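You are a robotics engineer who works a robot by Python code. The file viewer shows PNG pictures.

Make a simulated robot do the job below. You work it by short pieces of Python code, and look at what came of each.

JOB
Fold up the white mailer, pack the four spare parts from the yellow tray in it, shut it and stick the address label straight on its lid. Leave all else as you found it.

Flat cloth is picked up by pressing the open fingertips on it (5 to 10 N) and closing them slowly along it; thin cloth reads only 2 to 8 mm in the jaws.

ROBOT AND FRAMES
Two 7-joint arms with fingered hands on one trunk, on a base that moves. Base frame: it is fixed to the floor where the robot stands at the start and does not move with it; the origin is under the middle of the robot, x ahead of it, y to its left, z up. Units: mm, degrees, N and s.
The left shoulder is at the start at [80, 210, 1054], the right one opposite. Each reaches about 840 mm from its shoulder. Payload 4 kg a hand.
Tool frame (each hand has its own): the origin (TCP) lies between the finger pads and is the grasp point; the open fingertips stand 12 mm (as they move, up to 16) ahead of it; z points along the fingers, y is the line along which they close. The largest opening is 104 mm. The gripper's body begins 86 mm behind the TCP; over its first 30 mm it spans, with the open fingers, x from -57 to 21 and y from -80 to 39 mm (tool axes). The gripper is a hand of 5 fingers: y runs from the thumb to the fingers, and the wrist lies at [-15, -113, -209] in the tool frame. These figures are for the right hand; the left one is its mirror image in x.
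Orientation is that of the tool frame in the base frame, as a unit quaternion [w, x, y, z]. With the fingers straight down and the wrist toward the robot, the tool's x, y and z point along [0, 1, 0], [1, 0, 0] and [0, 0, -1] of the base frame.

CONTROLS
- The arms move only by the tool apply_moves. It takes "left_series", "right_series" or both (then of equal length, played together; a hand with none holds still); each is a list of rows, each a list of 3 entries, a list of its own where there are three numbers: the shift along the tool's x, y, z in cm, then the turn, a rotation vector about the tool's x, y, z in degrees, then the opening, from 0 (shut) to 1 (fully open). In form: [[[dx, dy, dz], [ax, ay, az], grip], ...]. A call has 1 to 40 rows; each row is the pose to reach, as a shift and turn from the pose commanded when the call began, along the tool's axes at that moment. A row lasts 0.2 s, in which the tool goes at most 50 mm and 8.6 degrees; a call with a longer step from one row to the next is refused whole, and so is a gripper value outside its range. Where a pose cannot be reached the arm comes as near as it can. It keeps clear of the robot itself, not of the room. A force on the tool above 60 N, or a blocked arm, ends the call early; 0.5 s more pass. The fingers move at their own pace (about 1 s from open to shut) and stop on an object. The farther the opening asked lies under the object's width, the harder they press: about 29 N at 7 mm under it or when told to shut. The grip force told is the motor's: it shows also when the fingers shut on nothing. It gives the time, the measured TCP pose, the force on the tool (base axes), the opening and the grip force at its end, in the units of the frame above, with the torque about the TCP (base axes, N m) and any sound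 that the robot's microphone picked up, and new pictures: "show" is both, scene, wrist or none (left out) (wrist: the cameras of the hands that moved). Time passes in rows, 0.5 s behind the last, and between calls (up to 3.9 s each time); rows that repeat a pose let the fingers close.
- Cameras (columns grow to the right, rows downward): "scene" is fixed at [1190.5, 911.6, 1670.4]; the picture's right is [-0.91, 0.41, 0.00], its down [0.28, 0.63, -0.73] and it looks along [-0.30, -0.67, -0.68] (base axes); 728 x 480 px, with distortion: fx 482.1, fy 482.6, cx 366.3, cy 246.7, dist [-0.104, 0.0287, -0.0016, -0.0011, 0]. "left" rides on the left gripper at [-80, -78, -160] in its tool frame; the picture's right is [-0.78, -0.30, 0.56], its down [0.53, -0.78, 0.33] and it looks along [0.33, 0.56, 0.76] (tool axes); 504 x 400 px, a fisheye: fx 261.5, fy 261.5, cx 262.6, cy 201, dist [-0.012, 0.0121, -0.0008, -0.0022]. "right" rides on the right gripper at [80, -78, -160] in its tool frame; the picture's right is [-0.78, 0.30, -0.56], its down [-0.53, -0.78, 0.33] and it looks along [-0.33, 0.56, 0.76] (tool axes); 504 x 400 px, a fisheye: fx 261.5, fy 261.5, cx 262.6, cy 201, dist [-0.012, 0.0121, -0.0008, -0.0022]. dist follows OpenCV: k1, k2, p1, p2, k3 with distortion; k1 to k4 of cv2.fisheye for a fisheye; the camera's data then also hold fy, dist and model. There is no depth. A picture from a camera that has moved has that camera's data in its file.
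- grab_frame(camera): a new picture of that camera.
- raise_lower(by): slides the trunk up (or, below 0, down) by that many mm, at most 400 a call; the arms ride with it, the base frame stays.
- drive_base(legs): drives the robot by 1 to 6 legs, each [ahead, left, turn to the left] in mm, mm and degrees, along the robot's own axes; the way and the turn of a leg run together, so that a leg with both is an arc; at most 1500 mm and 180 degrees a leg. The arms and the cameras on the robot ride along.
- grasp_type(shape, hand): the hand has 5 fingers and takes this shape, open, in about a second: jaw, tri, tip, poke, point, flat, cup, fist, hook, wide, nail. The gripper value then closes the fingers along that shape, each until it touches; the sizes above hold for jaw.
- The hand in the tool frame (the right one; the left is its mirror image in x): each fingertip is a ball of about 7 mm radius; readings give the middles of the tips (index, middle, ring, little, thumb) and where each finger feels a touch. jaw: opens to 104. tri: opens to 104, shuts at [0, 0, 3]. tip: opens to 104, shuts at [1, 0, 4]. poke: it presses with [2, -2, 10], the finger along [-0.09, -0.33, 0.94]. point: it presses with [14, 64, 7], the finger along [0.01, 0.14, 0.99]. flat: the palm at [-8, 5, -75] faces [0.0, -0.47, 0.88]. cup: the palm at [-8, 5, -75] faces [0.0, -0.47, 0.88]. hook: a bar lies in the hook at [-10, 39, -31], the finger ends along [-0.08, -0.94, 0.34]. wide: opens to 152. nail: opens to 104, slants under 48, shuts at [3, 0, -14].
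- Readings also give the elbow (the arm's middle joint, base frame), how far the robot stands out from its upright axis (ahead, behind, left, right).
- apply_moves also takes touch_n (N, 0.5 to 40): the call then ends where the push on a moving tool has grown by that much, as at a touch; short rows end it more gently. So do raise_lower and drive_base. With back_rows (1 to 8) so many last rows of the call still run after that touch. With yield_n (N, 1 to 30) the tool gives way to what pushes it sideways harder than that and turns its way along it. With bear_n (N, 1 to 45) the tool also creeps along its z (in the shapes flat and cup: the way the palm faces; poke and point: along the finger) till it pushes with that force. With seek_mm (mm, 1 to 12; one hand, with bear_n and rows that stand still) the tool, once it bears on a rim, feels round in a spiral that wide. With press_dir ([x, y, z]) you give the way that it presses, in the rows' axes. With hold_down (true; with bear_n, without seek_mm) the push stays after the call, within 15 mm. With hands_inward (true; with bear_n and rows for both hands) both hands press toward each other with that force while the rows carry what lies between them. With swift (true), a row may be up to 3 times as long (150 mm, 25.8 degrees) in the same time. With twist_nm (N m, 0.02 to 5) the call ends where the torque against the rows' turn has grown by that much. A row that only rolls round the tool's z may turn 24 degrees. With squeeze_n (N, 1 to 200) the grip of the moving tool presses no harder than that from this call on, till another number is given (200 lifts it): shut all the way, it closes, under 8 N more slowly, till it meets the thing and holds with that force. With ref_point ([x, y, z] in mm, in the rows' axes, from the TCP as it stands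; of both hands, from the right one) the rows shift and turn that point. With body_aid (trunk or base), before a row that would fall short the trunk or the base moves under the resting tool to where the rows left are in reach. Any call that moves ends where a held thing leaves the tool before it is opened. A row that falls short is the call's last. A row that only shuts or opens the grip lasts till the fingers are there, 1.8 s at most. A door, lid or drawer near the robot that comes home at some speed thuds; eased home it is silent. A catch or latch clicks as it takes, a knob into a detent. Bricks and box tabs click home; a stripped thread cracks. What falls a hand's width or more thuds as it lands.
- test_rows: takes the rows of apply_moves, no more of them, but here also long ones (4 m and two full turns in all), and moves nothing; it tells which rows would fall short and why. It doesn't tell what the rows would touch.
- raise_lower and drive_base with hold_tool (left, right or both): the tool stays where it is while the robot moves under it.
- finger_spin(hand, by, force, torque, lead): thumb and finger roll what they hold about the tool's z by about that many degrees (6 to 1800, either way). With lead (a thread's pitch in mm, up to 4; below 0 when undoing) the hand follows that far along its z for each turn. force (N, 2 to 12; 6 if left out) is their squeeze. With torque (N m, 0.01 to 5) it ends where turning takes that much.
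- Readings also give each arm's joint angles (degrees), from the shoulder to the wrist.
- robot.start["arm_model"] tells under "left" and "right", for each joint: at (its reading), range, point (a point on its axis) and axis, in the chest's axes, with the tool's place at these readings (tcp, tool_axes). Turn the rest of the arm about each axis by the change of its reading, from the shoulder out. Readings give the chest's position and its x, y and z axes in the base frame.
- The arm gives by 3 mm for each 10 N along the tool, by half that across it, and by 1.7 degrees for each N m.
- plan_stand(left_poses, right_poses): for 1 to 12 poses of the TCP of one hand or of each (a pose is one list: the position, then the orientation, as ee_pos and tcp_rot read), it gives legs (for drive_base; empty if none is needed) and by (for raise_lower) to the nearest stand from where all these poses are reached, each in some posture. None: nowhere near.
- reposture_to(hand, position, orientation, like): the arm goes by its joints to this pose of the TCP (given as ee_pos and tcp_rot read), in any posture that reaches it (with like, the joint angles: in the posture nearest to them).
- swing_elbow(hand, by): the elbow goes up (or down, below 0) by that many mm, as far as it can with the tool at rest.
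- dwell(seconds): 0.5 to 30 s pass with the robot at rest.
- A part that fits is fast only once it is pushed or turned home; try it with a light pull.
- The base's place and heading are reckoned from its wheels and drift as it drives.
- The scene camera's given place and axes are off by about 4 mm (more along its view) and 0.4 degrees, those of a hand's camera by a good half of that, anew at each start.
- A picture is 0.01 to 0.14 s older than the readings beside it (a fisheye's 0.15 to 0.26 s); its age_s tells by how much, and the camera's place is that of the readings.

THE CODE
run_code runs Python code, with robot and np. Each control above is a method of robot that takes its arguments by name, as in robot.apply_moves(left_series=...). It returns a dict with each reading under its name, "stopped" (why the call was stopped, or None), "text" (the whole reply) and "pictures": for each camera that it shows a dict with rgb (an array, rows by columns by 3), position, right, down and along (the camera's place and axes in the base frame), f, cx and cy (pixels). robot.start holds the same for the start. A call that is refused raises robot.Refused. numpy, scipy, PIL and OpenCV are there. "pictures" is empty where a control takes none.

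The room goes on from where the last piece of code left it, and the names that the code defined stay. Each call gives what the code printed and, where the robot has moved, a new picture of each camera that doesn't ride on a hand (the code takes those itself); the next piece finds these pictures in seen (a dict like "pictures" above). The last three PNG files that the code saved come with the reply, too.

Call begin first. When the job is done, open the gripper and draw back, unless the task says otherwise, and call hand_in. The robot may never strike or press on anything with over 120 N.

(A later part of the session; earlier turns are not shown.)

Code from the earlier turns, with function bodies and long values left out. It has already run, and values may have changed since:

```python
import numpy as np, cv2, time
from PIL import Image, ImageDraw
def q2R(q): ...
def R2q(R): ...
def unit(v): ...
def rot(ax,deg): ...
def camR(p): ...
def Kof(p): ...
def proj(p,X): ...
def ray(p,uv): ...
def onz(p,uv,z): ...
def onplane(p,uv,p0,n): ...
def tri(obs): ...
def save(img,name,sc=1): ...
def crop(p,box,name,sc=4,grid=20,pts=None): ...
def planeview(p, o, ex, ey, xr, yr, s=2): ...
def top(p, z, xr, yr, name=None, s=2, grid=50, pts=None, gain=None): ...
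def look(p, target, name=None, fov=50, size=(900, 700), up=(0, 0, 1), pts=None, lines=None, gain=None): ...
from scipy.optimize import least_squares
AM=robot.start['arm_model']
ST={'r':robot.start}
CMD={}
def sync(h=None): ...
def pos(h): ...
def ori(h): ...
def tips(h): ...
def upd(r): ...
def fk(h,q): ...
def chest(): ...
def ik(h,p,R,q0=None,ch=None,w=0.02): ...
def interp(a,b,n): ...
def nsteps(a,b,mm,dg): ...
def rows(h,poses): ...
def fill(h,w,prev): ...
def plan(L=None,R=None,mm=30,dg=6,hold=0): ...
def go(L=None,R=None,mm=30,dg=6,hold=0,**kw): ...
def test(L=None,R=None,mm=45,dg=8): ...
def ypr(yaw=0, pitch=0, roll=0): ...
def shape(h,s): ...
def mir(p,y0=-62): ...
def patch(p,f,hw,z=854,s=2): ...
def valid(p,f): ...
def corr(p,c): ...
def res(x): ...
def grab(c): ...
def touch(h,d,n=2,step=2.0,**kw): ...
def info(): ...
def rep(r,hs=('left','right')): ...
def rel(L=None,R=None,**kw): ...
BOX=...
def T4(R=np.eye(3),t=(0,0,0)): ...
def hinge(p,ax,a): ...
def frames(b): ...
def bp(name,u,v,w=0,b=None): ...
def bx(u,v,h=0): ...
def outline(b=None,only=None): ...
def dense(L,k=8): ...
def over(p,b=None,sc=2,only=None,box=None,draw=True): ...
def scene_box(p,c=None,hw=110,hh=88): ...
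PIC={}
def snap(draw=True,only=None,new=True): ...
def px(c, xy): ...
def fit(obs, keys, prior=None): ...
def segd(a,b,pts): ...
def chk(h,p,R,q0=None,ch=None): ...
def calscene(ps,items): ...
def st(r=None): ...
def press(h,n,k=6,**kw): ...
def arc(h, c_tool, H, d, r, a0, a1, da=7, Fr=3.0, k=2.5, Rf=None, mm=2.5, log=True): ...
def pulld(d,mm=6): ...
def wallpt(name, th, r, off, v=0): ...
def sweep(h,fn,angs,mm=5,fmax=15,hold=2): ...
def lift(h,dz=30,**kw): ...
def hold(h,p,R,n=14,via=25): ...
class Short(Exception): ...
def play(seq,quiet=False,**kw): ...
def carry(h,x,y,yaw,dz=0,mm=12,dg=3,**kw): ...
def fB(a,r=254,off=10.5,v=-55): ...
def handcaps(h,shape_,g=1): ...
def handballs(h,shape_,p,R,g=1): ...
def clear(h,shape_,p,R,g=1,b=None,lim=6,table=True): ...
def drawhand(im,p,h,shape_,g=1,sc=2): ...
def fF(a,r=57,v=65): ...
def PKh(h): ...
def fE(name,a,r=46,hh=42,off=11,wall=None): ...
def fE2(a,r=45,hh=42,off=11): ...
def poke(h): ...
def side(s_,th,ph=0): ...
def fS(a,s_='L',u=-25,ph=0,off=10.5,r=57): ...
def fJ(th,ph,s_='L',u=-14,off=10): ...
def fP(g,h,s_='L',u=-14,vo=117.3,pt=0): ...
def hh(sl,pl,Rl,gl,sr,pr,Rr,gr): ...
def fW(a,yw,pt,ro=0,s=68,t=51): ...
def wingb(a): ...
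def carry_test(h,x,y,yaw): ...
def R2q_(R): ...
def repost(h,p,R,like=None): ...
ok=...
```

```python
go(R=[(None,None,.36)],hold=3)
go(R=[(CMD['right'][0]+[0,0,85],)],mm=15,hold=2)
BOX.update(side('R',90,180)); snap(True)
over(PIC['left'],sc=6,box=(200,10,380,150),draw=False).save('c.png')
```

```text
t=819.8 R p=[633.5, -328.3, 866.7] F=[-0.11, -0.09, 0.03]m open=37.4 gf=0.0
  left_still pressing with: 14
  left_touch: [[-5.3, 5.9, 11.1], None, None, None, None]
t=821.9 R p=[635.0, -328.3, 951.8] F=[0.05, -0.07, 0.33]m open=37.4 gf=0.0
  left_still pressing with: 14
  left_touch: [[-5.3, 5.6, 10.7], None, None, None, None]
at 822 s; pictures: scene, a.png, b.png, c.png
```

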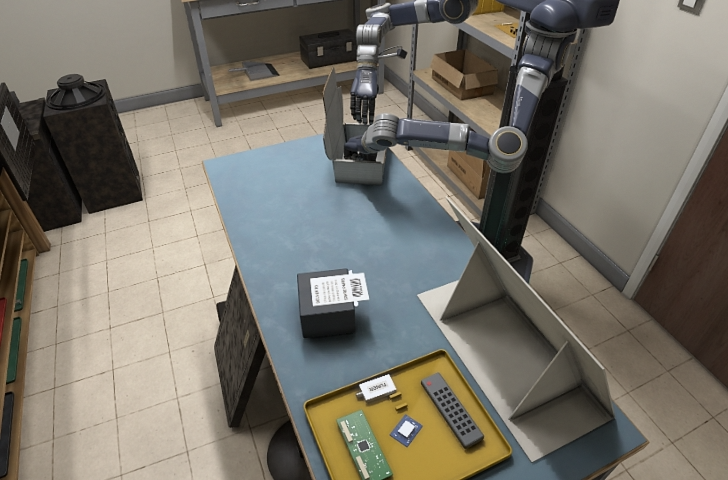

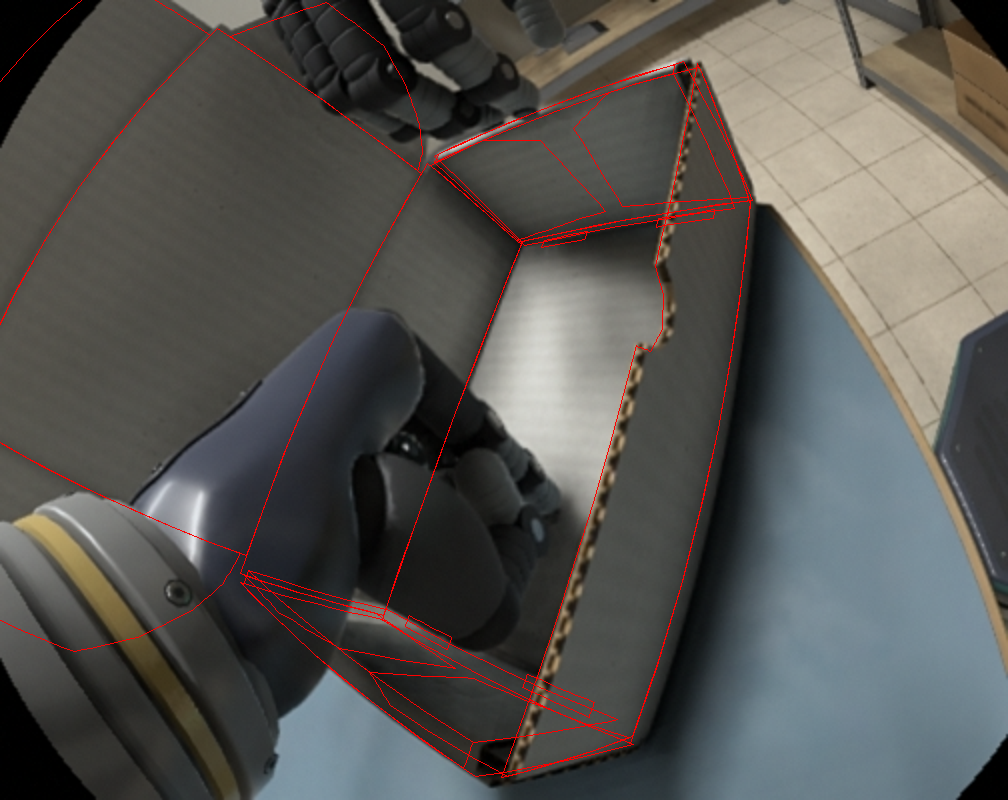

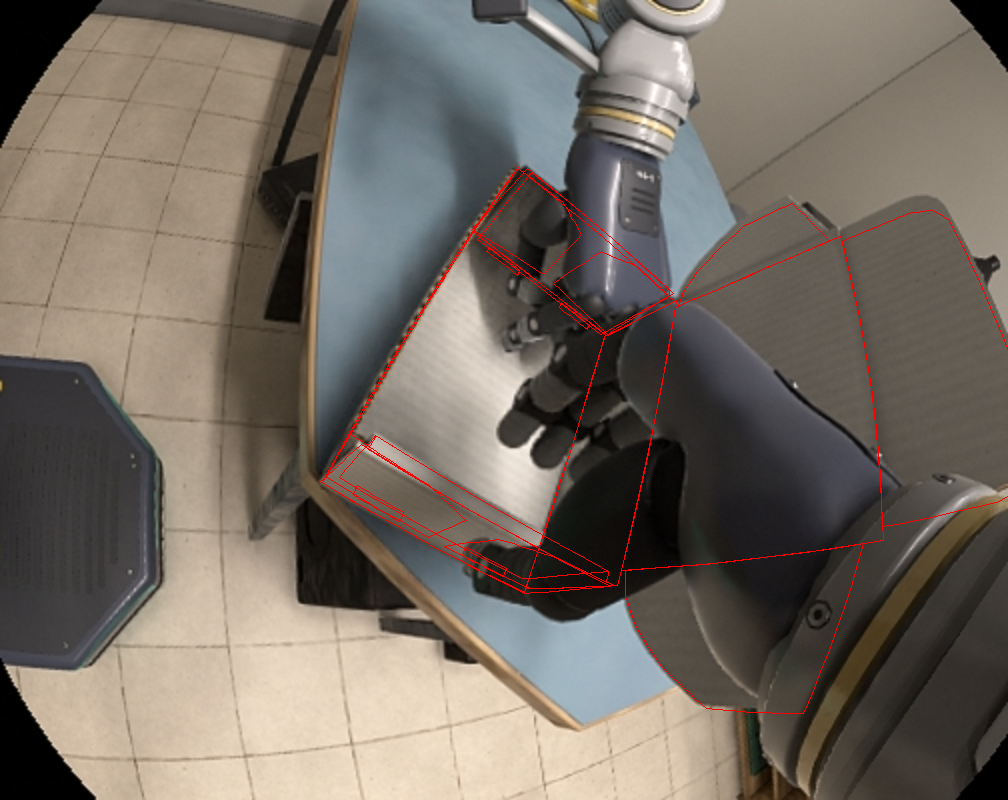

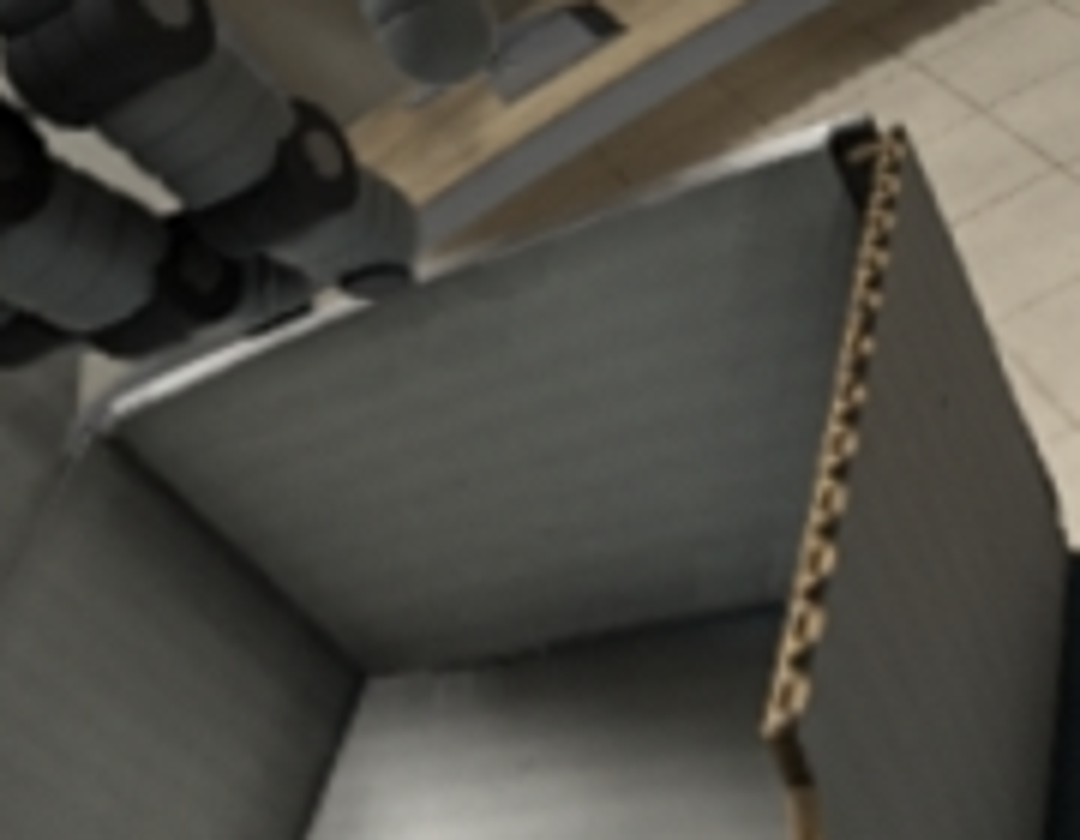

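```python
Rr=ypr(BOX['yaw']+90,0); g=.36; gap=15+104*g
Pp=bx(-3,-103.5,76+7.5)-Rr@np.array([0,gap/2,3.5])
go(R=[(Pp+[0,0,14],Rr,g),(Pp+[0,0,5],)],mm=8,hold=1)
r=touch('right',[0,0,-12],n=3,step=1.0)
z0=pos('right')[2]
r=play({'right':[list(CMD['right'])]*10},bear_n=12)
print(pos('right')[2]-z0)
M=np.linalg.inv(frames(BOX)['base']); print(np.round((np.c_[tips('right'),np.ones(5)]@M.T)[:,:3],1))
snap(False); over(PIC['left'],sc=6,box=(200,10,380,150),draw=False).save('c.png')
```

```text
t=823.6 R p=[629.5, -356.9, 944.0] F=[0.5, 0.1, 0.2] open=37.4 gf=0.0
  left_still pressing with: 14
  left_touch: [[-4.8, 6.0, 11.2], None, None, None, None]
t=825.6 STOP: stopped in row 7 (right hand): the force on the tool changed by as much as was asked; the commanded pose now l
R p=[629.9, -356.0, 938.9] F=[-0.2, 0.0, 0.1] open=37.6 gf=0.1
  left_still pressing with: 14
  left_touch: [[-5.2, 6.1, 11.3], None, None, None, None]
  right_touch: [[8.9, 27.0, 12.0], None, None, None, None]
  heard: click, click
t=827.8 R p=[630.4, -356.3, 936.6] F=[0.24, -0.18, 11.21]m open=37.6 gf=0.1
  left_still pressing with: 14
  left_touch: [[-5.4, 5.7, 11.7], None, None, None, None]
  right_touch: [[9.9, 26.3, 12.4], None, None, None, None]
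-2.2999999999999545
[[  -8.8 -103.5   80.1]
 [   8.5 -103.    80.7]
 [  25.1 -103.3   84.8]
 [  39.6 -101.3   95.9]
 [  -2.6 -156.1   80.4]]
at 828 s; pictures: scene, a.png, b.png, c.png
```

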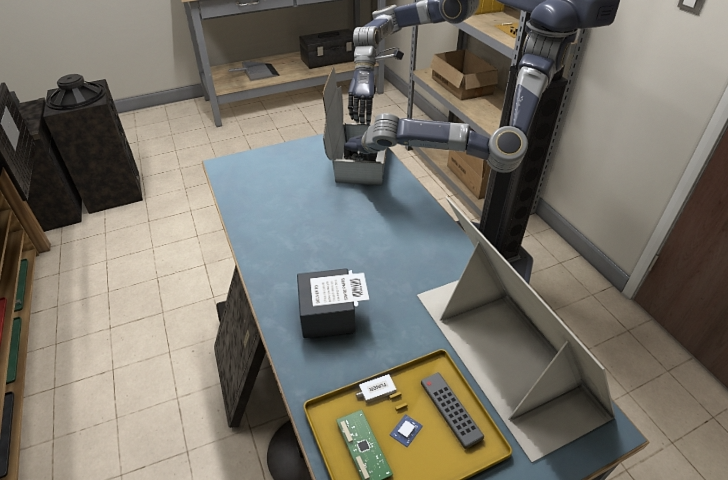

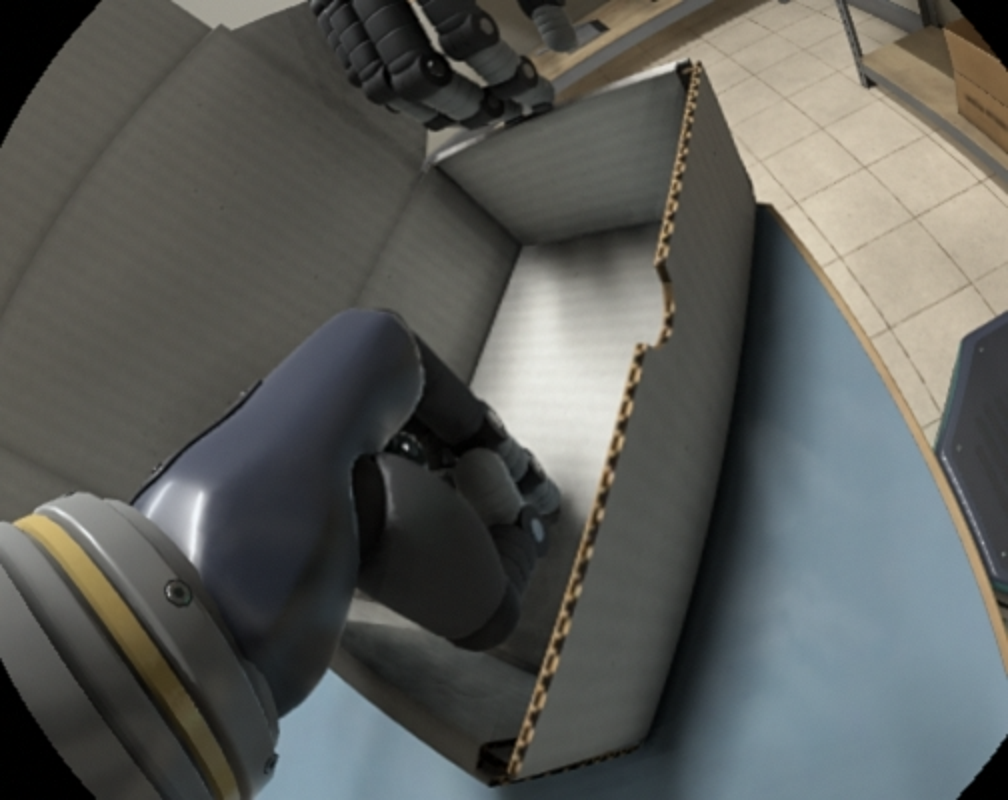

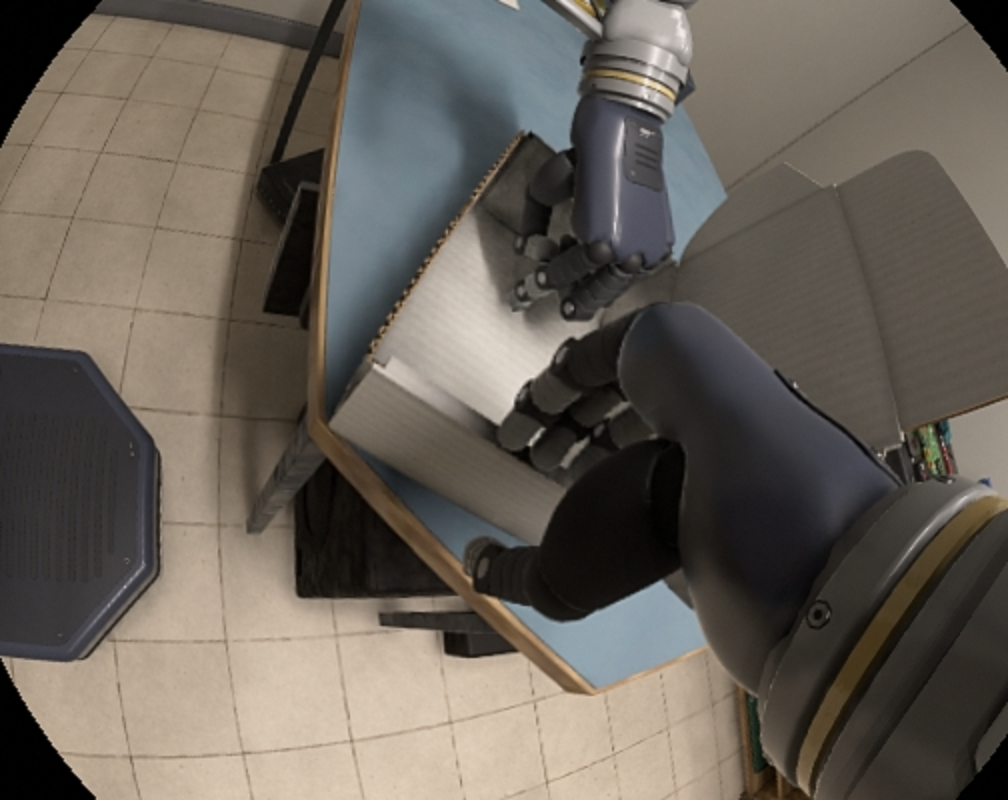

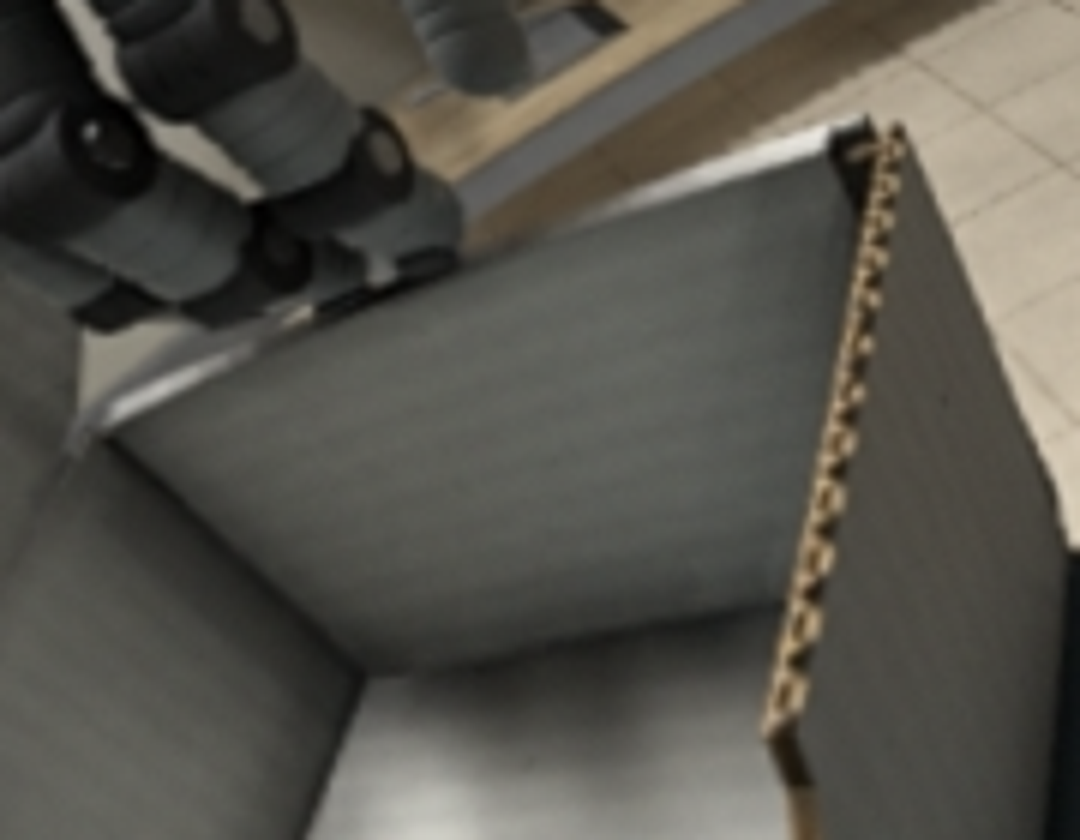

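```python
r=play({'right':[list(CMD['right'])]*8},bear_n=18)
lift('right',12); rep(ST['last'],['right'])
rep(upd(robot.dwell(seconds=5)),['right'])
pA=grab('left')
r=touch('right',[0,0,-16],n=3,step=1.0)
r=play({'right':[list(CMD['right'])]*8},bear_n=12)
pB=grab('left')
lift('right',40); rep(ST['last'],['right'])
A=np.hstack([np.array(over(p,sc=6,box=(290,20,370,130),draw=False)) for p in (pA,pB)]); Image.fromarray(A).save('c.png')
```

```text
t=829.7 R p=[630.7, -355.2, 937.4] F=[-0.12, -1.33, 17.18]m open=37.6 gf=0.1
  left_still pressing with: 14
  left_touch: [[-5.7, 6.0, 11.2], None, None, None, None]
  right_touch: [[9.8, 26.4, 12.2], [-7.0, 24.2, 11.9], None, None, None]
t=830.7 R p=[630.0, -357.6, 940.5] F=[-1.1, 0.2, 0.6] open=38.3 gf=0.2
  left_still pressing with: 14
  left_touch: [[-5.3, 7.0, 10.7], None, None, None, None]
t=835.7 R p=[630.0, -357.7, 940.3] F=[0.07, 0.0, 0.04]m open=37.4 gf=0.0
  left_still pressing with: 14
  left_touch: [[-4.6, 6.1, 10.4], None, None, None, None]
t=837.3 STOP: stopped in row 5 (right hand): the force on the tool changed by as much as was asked; the commanded pose now l
R p=[631.2, -356.8, 938.4] F=[0.1, 0.0, 1.0] open=37.4 gf=0.0
  left_still pressing with: 14
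  left_touch: [[-5.6, 6.0, 10.7], None, None, None, None]
  right_touch: [[9.6, 27.8, 12.3], None, None, None, None]
t=839.2 R p=[630.1, -355.2, 937.3] F=[-0.29, -0.29, 10.76]m open=37.5 gf=0.1
  left_still pressing with: 14
  left_touch: [[-4.8, 6.1, 10.8], None, None, None, None]
  right_touch: [[9.9, 26.6, 11.7], None, None, None, None]
t=840.7 R p=[630.9, -356.6, 972.6] F=[0.1, 1.2, 0.2] open=38.3 gf=0.0
  left_still pressing with: 14
  left_touch: [[-4.8, 6.6, 10.6], None, None, None, None]
at 841 s; pictures: scene, c.png
```

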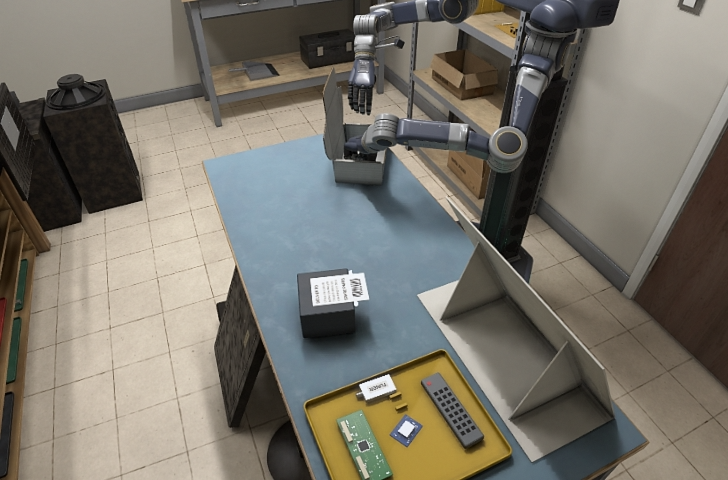

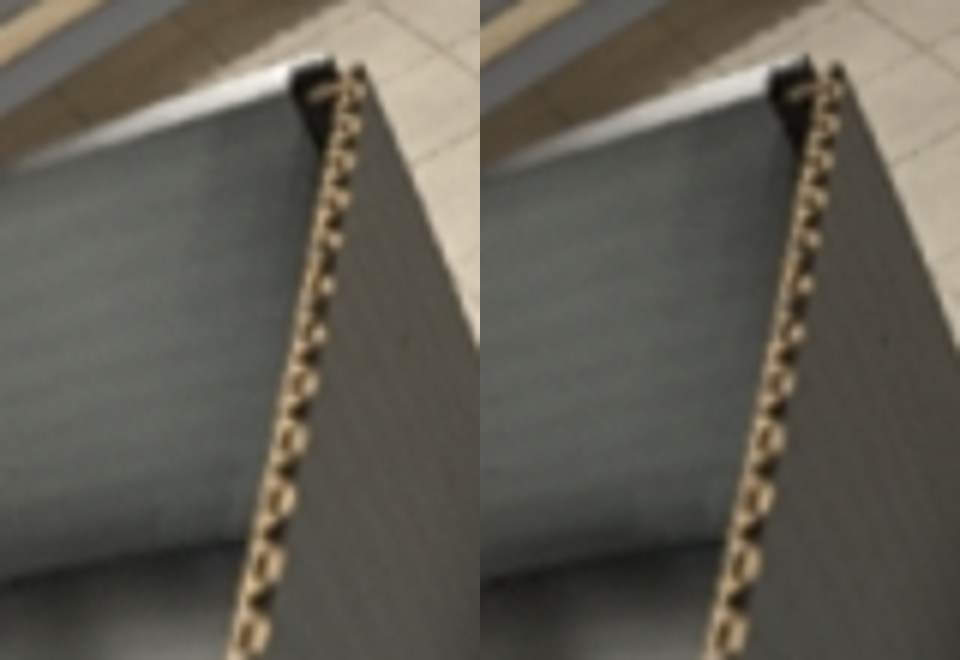

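```python
go(R=[(np.array([600,-430,1030.]),ypr(55,10))],hold=1,quiet=True)
lift('left',20)
RL=ypr(BOX['yaw']-60,12)
P=bx(-3,104,76+7.5)-RL@PKh('left')
go(L=[(CMD['left'][0]+[0,0,85],),(P+[0,0,18],RL),(P+[0,0,5],)],mm=15,hold=2)
r=touch('left',[0,0,-12],n=3,step=1.0)
r=play({'left':[list(CMD['left'])]*10},bear_n=13,press_dir=list(RL.T@[0,0,-1]))
M=np.linalg.inv(frames(BOX)['base']); print(np.round((np.c_[tips('left'),np.ones(5)]@M.T)[:1,:3],1))
lift('left',70); rep(ST['last'],['left'])
snap(True)
```

```text
t=845.8 L p=[750.0, -150.1, 944.9] F=[-0.31, 0.29, -0.25]m open=0.1 gf=0.0
t=848.4 STOP: stopped in row 11 (left hand): the force on the tool changed by as much as was asked; the commanded pose now l
L p=[749.4, -150.4, 936.9] F=[0.6, -1.2, 0.1] open=0.1 gf=0.0
t=850.9 L p=[750.2, -151.1, 934.4] F=[-0.37, 0.33, 11.96]m open=0.1 gf=0.0
  left_touch: [[-1.9, 2.0, 10.4], None, None, None, None]
[[ -3.3 108.1  78.6]]
t=852.8 L p=[748.5, -150.6, 998.5] F=[-0.7, -0.4, 0.1] open=0.1 gf=0.0
at 853 s; pictures: scene, a.png, b.png, c.png
```

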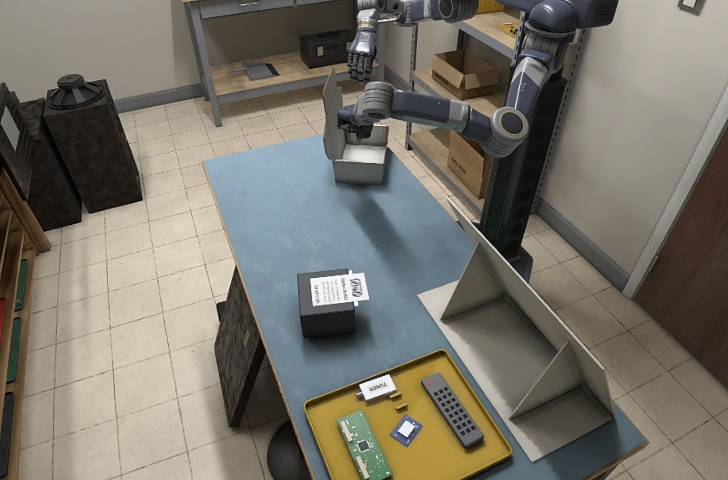

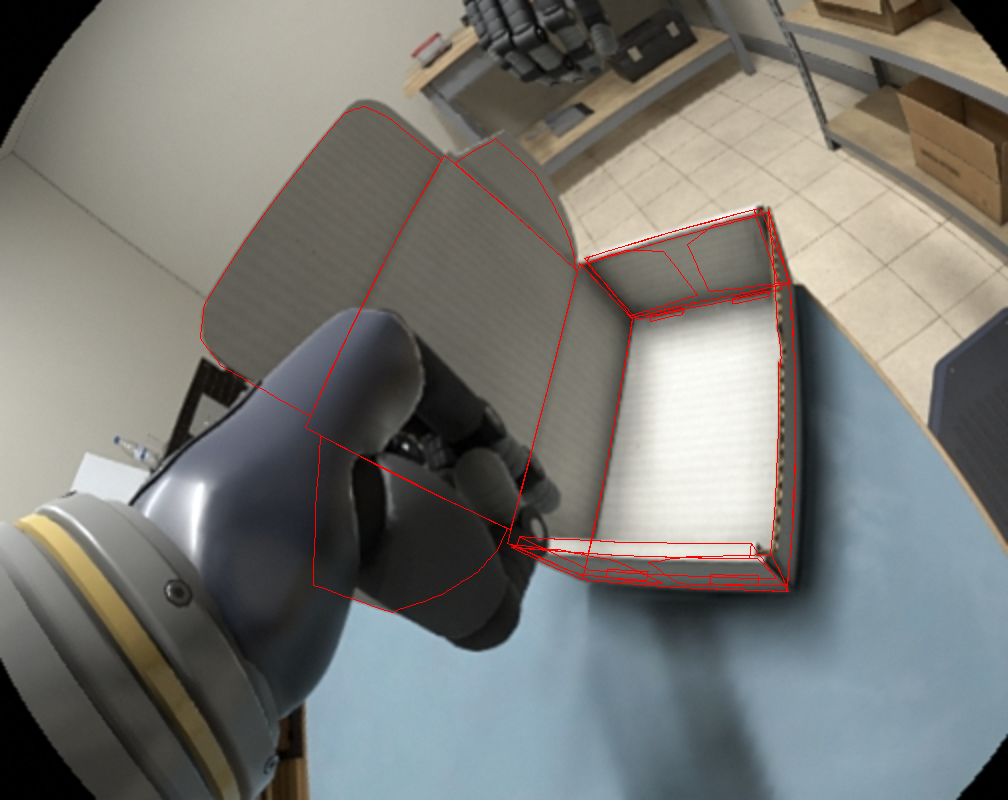

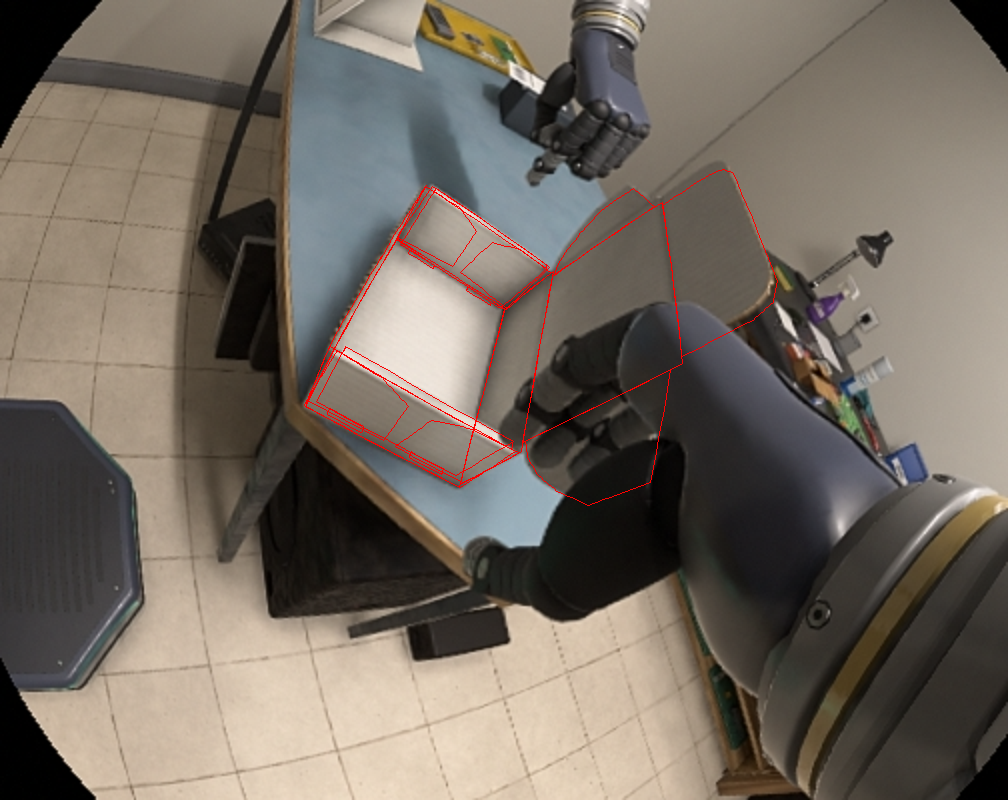

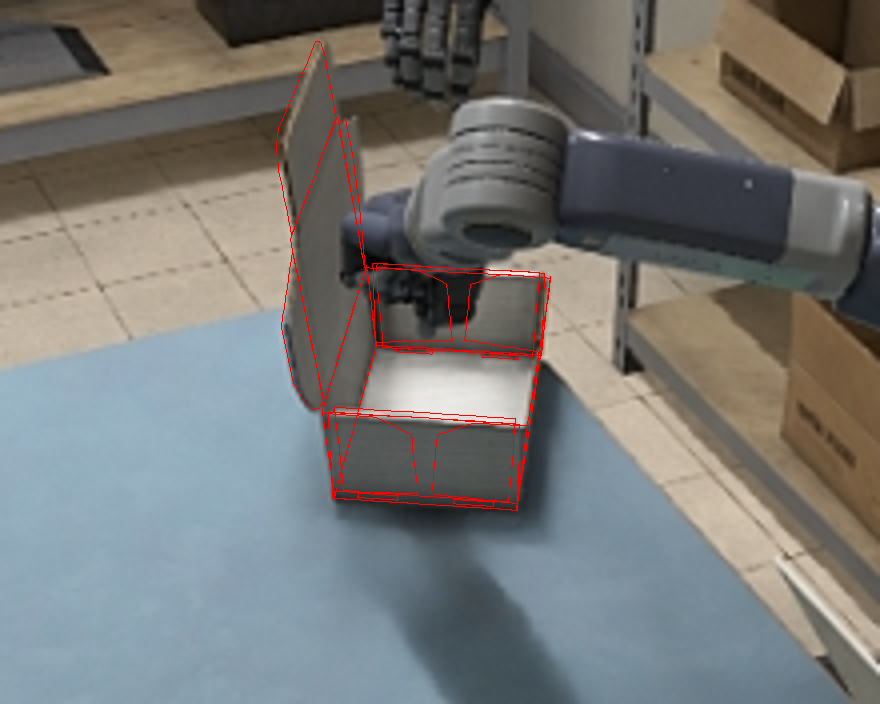

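```python
BOX.update(LID=-1,F=85.5)
ims=[grab('scene') for _ in range(4)]
S=dict(ims[0]); S['rgb']=np.mean([p['rgb'].astype(float) for p in ims],0).round().astype(np.uint8)
top(S,860,(560,1160),(150,860),'a.png',s=1.5)
crop(S,(290,335,530,480),'b.png',sc=5)
crop(S,(280,255,390,345),'c.png',sc=9)
c,C=chest()
for h in('left','right'):
    J=fk(h,ST['r'][h+'_joint angles'])[2]; print(h,np.round(J).tolist(),AM[h]['range'])
    print(np.linalg.norm(J[3]-J[1]),np.linalg.norm(J[5]-J[3]))
print(c,ST['r']['trunk travel left (down, up)'],ST['r']['stands out'],ST['r']['robot x, y, heading'])
```

```text
left [[77.0, 210.0, 70.0], [77.0, 210.0, 0.0], [149.0, 254.0, -29.0], [306.0, 372.0, -107.0], [385.0, 321.0, -77.0], [569.0, 245.0, -34.0], [569.0, 193.0, -80.0]] [[-107.0, 107.0], [-66.0, 124.0], [-147.0, 147.0], [2.0, 147.0], [-164.0, 164.0], [-115.0, 115.0], [-172.0, 172.0]]
300.6678349063701 300.7106481011932
right [[77.0, -210.0, 70.0], [77.0, -210.0, 0.0], [94.0, -294.0, -30.0], [113.0, -490.0, -104.0], [175.0, -424.0, -67.0], [333.0, -315.0, 4.0], [362.0, -274.0, -45.0]] [[-107.0, 107.0], [-66.0, 124.0], [-147.0, 147.0], [2.0, 147.0], [-164.0, 164.0], [-115.0, 115.0], [-172.0, 172.0]]
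300.66535410454725 300.59730355955605
[ 192.7 -243.8 1216.7] [-592.0, 248.0] [622.0, 270.0, 446.0, 565.0] [185.6, -244.9, -0.1]
at 853 s; pictures: a.png, b.png, c.png
```

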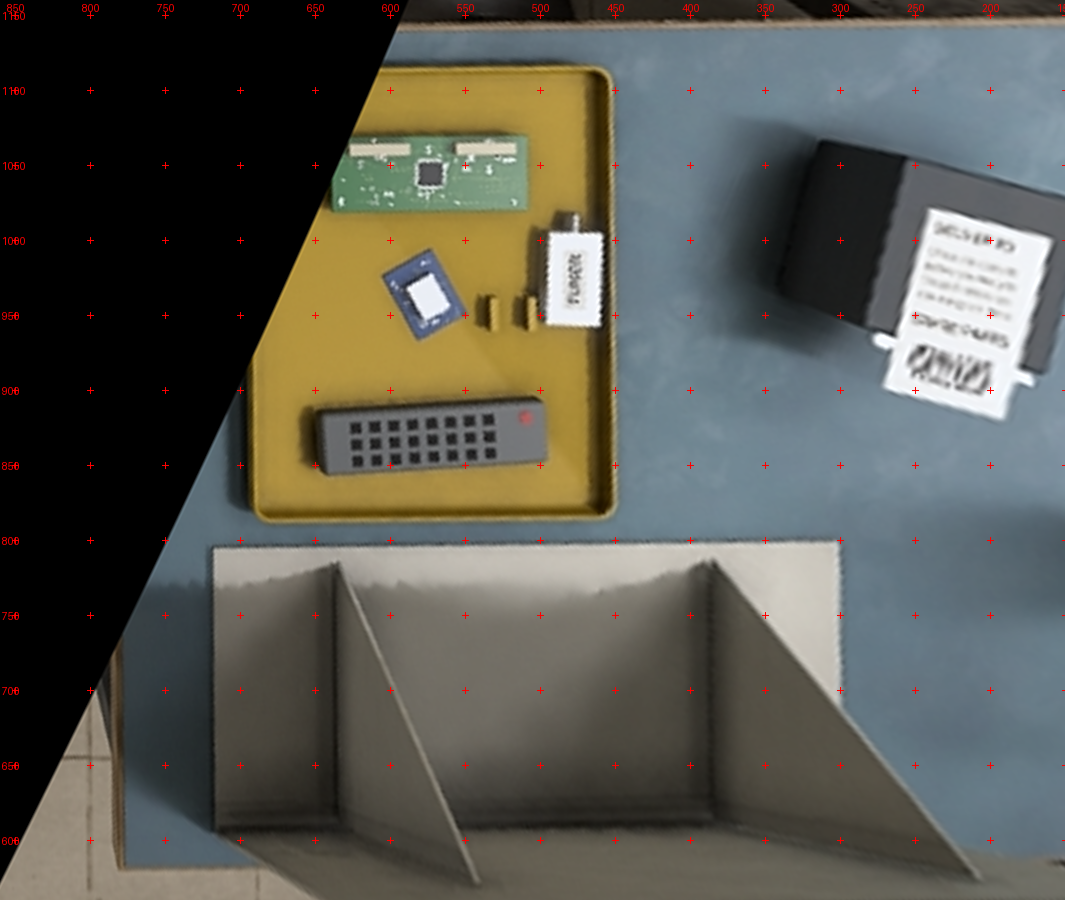

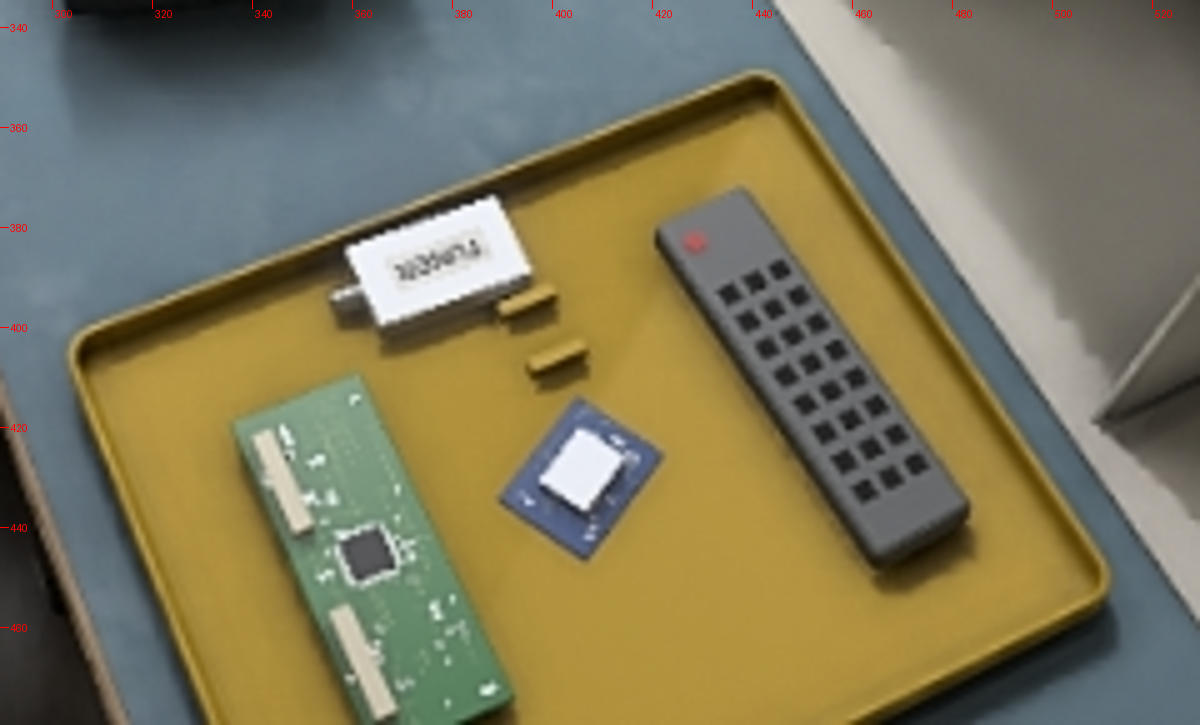

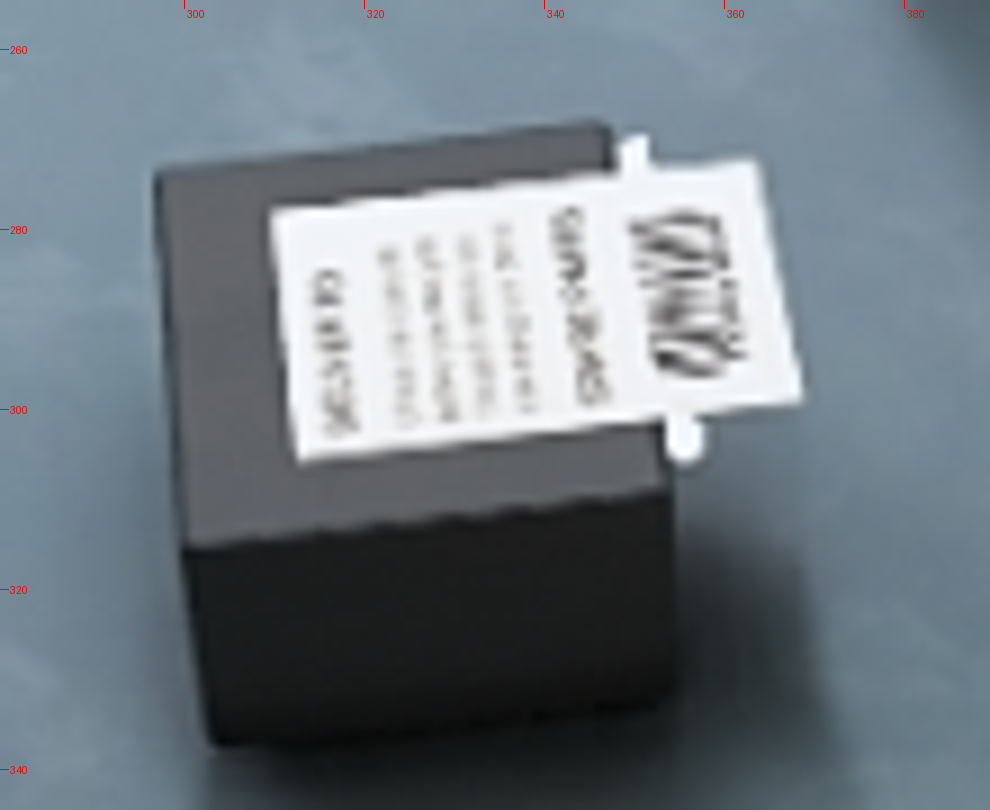

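```python
top(S,0,(-600,2800),(-2000,1000),'a.png',s=0.28,grid=200)
def seg2(a,b): return np.linspace(a,b,12)
OB=np.vstack([np.array([[600+155*t,y,853+262*t] for t in np.linspace(0,1,22) for y in np.linspace(302,725,30)]),
   np.array([[x,y,951] for x in np.linspace(930,1060,8) for y in np.linspace(195,335,8)])])
from scipy.spatial import cKDTree
KT=cKDTree(OB)
def armgap(J,p,R,h):
    pts=np.vstack([seg2(J[1],J[3]),seg2(J[3],J[5]),[J[5],J[6],p+R@[-15,-60,-140],p+R@[80 if h=='right' else -80,-82,-168]]]); rr=np.r_[[55]*12,[45]*12,52,48,35,25]
    return KT.query(pts)[0]-rr
def best(h,p,yaw,tilt=20,n=6):
    rg=np.array(AM[h]['range']); out=[]; rs=np.random.RandomState(0); Y=ypr(yaw)[:,1]
    for k in range(n):
        def f(x,ret=False):
            C=rot([0,0,1],x[8]); c=np.array([280,x[7],x[9]]); a,B,J=fk(h,x[:7]); a=C@a+c; B=C@B; J=J@C.T+c
            t=np.degrees(np.arccos(np.clip(-B[2,2],-1,1))); e=np.cross(B[:,1]*[1,1,0],Y)[2]*57; g=armgap(J,a,B,h)
            if ret: return np.linalg.norm(a-p),t,g.min(),J[3].round(),J[5].round()
            return np.r_[(a-p)*3,e*3,min(0,B[:,1]@Y)*100,max(0,t-tilt)*5,np.maximum(0,110-g)*.1,max(0,25-x[3])*2]
        x0=np.r_[rs.uniform(rg[:,0]*.4,rg[:,1]*.6),300,60 if h=='right' else -60,1300]; x0[3]=60
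        s=least_squares(f,x0,bounds=(np.r_[rg[:,0]+8,-200,-100,1000],np.r_[rg[:,1]-8,560,100,1440]),max_nfev=120,x_scale=np.r_[[1]*7,5,1,5]); out.append((s.cost,s.x,f(s.x,True)))
    c_,x,o=min(out,key=lambda t:t[0]); print(h,p,yaw,x.round(),'err %.0f tilt %.0f gap %.0f'%o[:3],o[3:])
for h in('right','left'):
    for p,yaws,t in [((874,577,862),(0,180),20),((1046,576,861),(0,),8),((965,578,858),(118,-62),2),((977,481,862),(90,-90),15)]:
        for y in yaws: best(h,np.array(p,float),y,t,n=3)
```

```text
right [874. 577. 862.] 0 [  -6.   33.   82.   56.  -29.  -31.   19.  245.   75. 1427.] err 0 tilt 18 gap -35 (array([ 509.,  428., 1174.]), array([ 780.,  501., 1068.]))
right [874. 577. 862.] 180 [  -2.   25.  117.   64.  -58.    5.   30.  337.   99. 1436.] err 0 tilt 23 gap -41 (array([ 433.,  575., 1168.]), array([ 689.,  557., 1011.]))
right [1046.  576.  861.] 0 [  63.   70.  139.   38.  -88.  -21.  -50.  560.   76. 1391.] err 0 tilt 8 gap 95 (array([ 781.,  657., 1303.]), array([ 963.,  562., 1084.]))
right [965. 578. 858.] 118 [  55.   85.  -75.   25.  111.  -81.  -81.  215.   70. 1083.] err 1 tilt 3 gap -10 (array([ 798.,  272., 1052.]), array([1019.,  475., 1066.]))
right [965. 578. 858.] -62 [  48.   62.  139.   39.    5.   30.  -77.  560.   76. 1438.] err 0 tilt 2 gap 54 (array([ 736.,  727., 1311.]), array([ 907.,  668., 1071.]))
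right [977. 481. 862.] 90 [  73.   77. -139.   38.  -27.   44.   97.  351.   68. 1347.] err 0 tilt 15 gap 92 (array([ 797.,  309., 1292.]), array([ 990.,  426., 1094.]))
right [977. 481. 862.] -90 [  73.   69. -108.   36.  156.  -45.  -94.  172.   70. 1270.] err 1 tilt 16 gap 5 (array([ 786.,  140., 1170.]), array([ 988.,  314., 1032.]))
left [874. 577. 862.] 0 [   1.   -3.   44.   68.   40.  -11.  -48.  367.  -32. 1428.] err 0 tilt 20 gap -42 (array([ 424.,  507., 1129.]), array([ 697.,  572., 1022.]))
left [874. 577. 862.] 180 [  -8.   -7.   46.   70.   51.   -8.  -49.  393.  -33. 1416.] err 0 tilt 23 gap -41 (array([ 410.,  550., 1121.]), array([ 688.,  586., 1012.]))
left [1046.  576.  861.] 0 [  66.   77.  139.   45.  -84.  -27.  -65.  487.  -70. 1347.] err 0 tilt 8 gap 100 (array([ 798.,  452., 1295.]), array([ 963.,  589., 1084.]))
left [965. 578. 858.] 118 [  63.   75.  139.   34.   14.   62.  -60.  427.  -70. 1329.] err 0 tilt 2 gap 92 (array([ 794.,  379., 1267.]), array([1000.,  476., 1071.]))
left [965. 578. 858.] -62 [  67.   73.  139.   46.  -75.  -61. -129.  554.  -69. 1368.] err 0 tilt 2 gap 83 (array([ 794.,  535., 1294.]), array([ 932.,  681., 1071.]))
left [977. 481. 862.] 90 [  66.   77.  139.   44.   30.   40. -103.  326.  -70. 1353.] err 0 tilt 15 gap 92 (array([ 798.,  291., 1303.]), array([ 967.,  425., 1094.]))
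left [977. 481. 862.] -90 [  75.   75. -139.   37.  -27.   45.   92.  560.  -66. 1357.] err 0 tilt 15 gap 107 (array([ 791.,  635., 1295.]), array([ 991.,  537., 1094.]))
at 853 s; pictures: a.png
```

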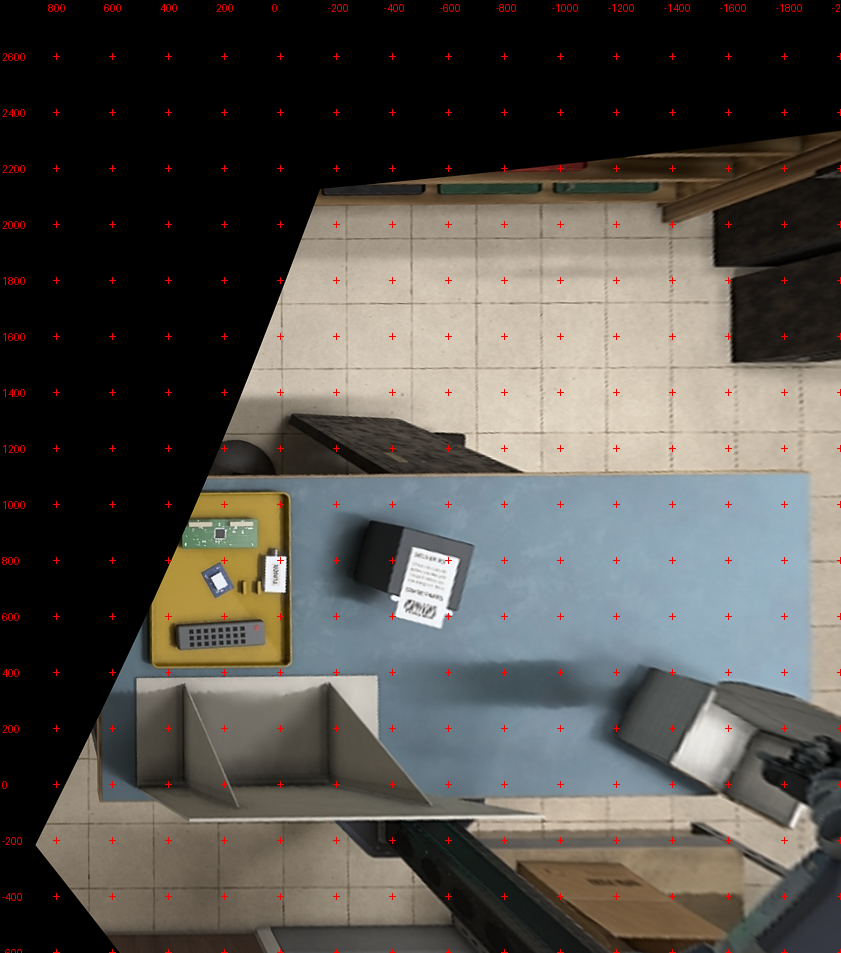

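```python
go(L=[(CMD['left'][0]+[-30,30,60],),(np.array([560,60,1120.]),ypr(-45,10))],hold=1,quiet=True)
Rr=ypr(BOX['yaw']+90,0); gp=bx(-14,-104,45)
go(R=[(gp+[0,0,70],Rr,.36),(gp,)],mm=15,hold=1,quiet=True)
go(R=[(None,None,0)],hold=4,squeeze_n=16)
r=carry_test('right',720,-190,0)
if 'every row' in r['text']:
    carry('right',720,-190,0,dz=1); info(); snap(True)
```

```text
t=862.1 R p=[632.9, -328.9, 897.0] F=[-0.04, 0.33, 0.36]m open=3.0 gf=15.7
  right_touch: [[6.0, 4.3, 4.1], [-10.8, 2.5, 3.4], [-27.3, 1.5, 0.4], None, [0.0, -5.4, 3.8]]
every row is in reach
right fingertips at the last pose, as now bent (base frame): [[699.0, -286.0, 892.0], [716.0, -287.0, 892.0], [731.0, -288.0, 896.0], [746.0, -289.0, 908.0], [703.0, -305.0, 894.0]]
t=864.8 R p=[703.8, -294.0, 897.7] F=[0.38, -0.19, -0.06]m open=2.3 gf=16.2
  right_touch: [[5.7, 3.6, 4.2], [-10.8, 1.2, 2.8], [-27.5, -0.8, -0.3], None, [-0.3, -6.8, 3.3]]
left elbow [252.3, 246.6, 1105.1] q [89.8, 70.8, -51.3, 113.3, 106.2, -89.8, -22.1] tips [[560.5, 56.2, 1118.7], [549.1, 61.0, 1160.7]]
right elbow [500.7, -611.1, 1105.3] q [30.9, 68.5, -83.3, 71.7, 97.5, -67.2, -56.6] tips [[697.4, -284.9, 894.1], [703.1, -304.7, 895.0]]
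at 865 s; pictures: scene, a.png, b.png, c.png
```

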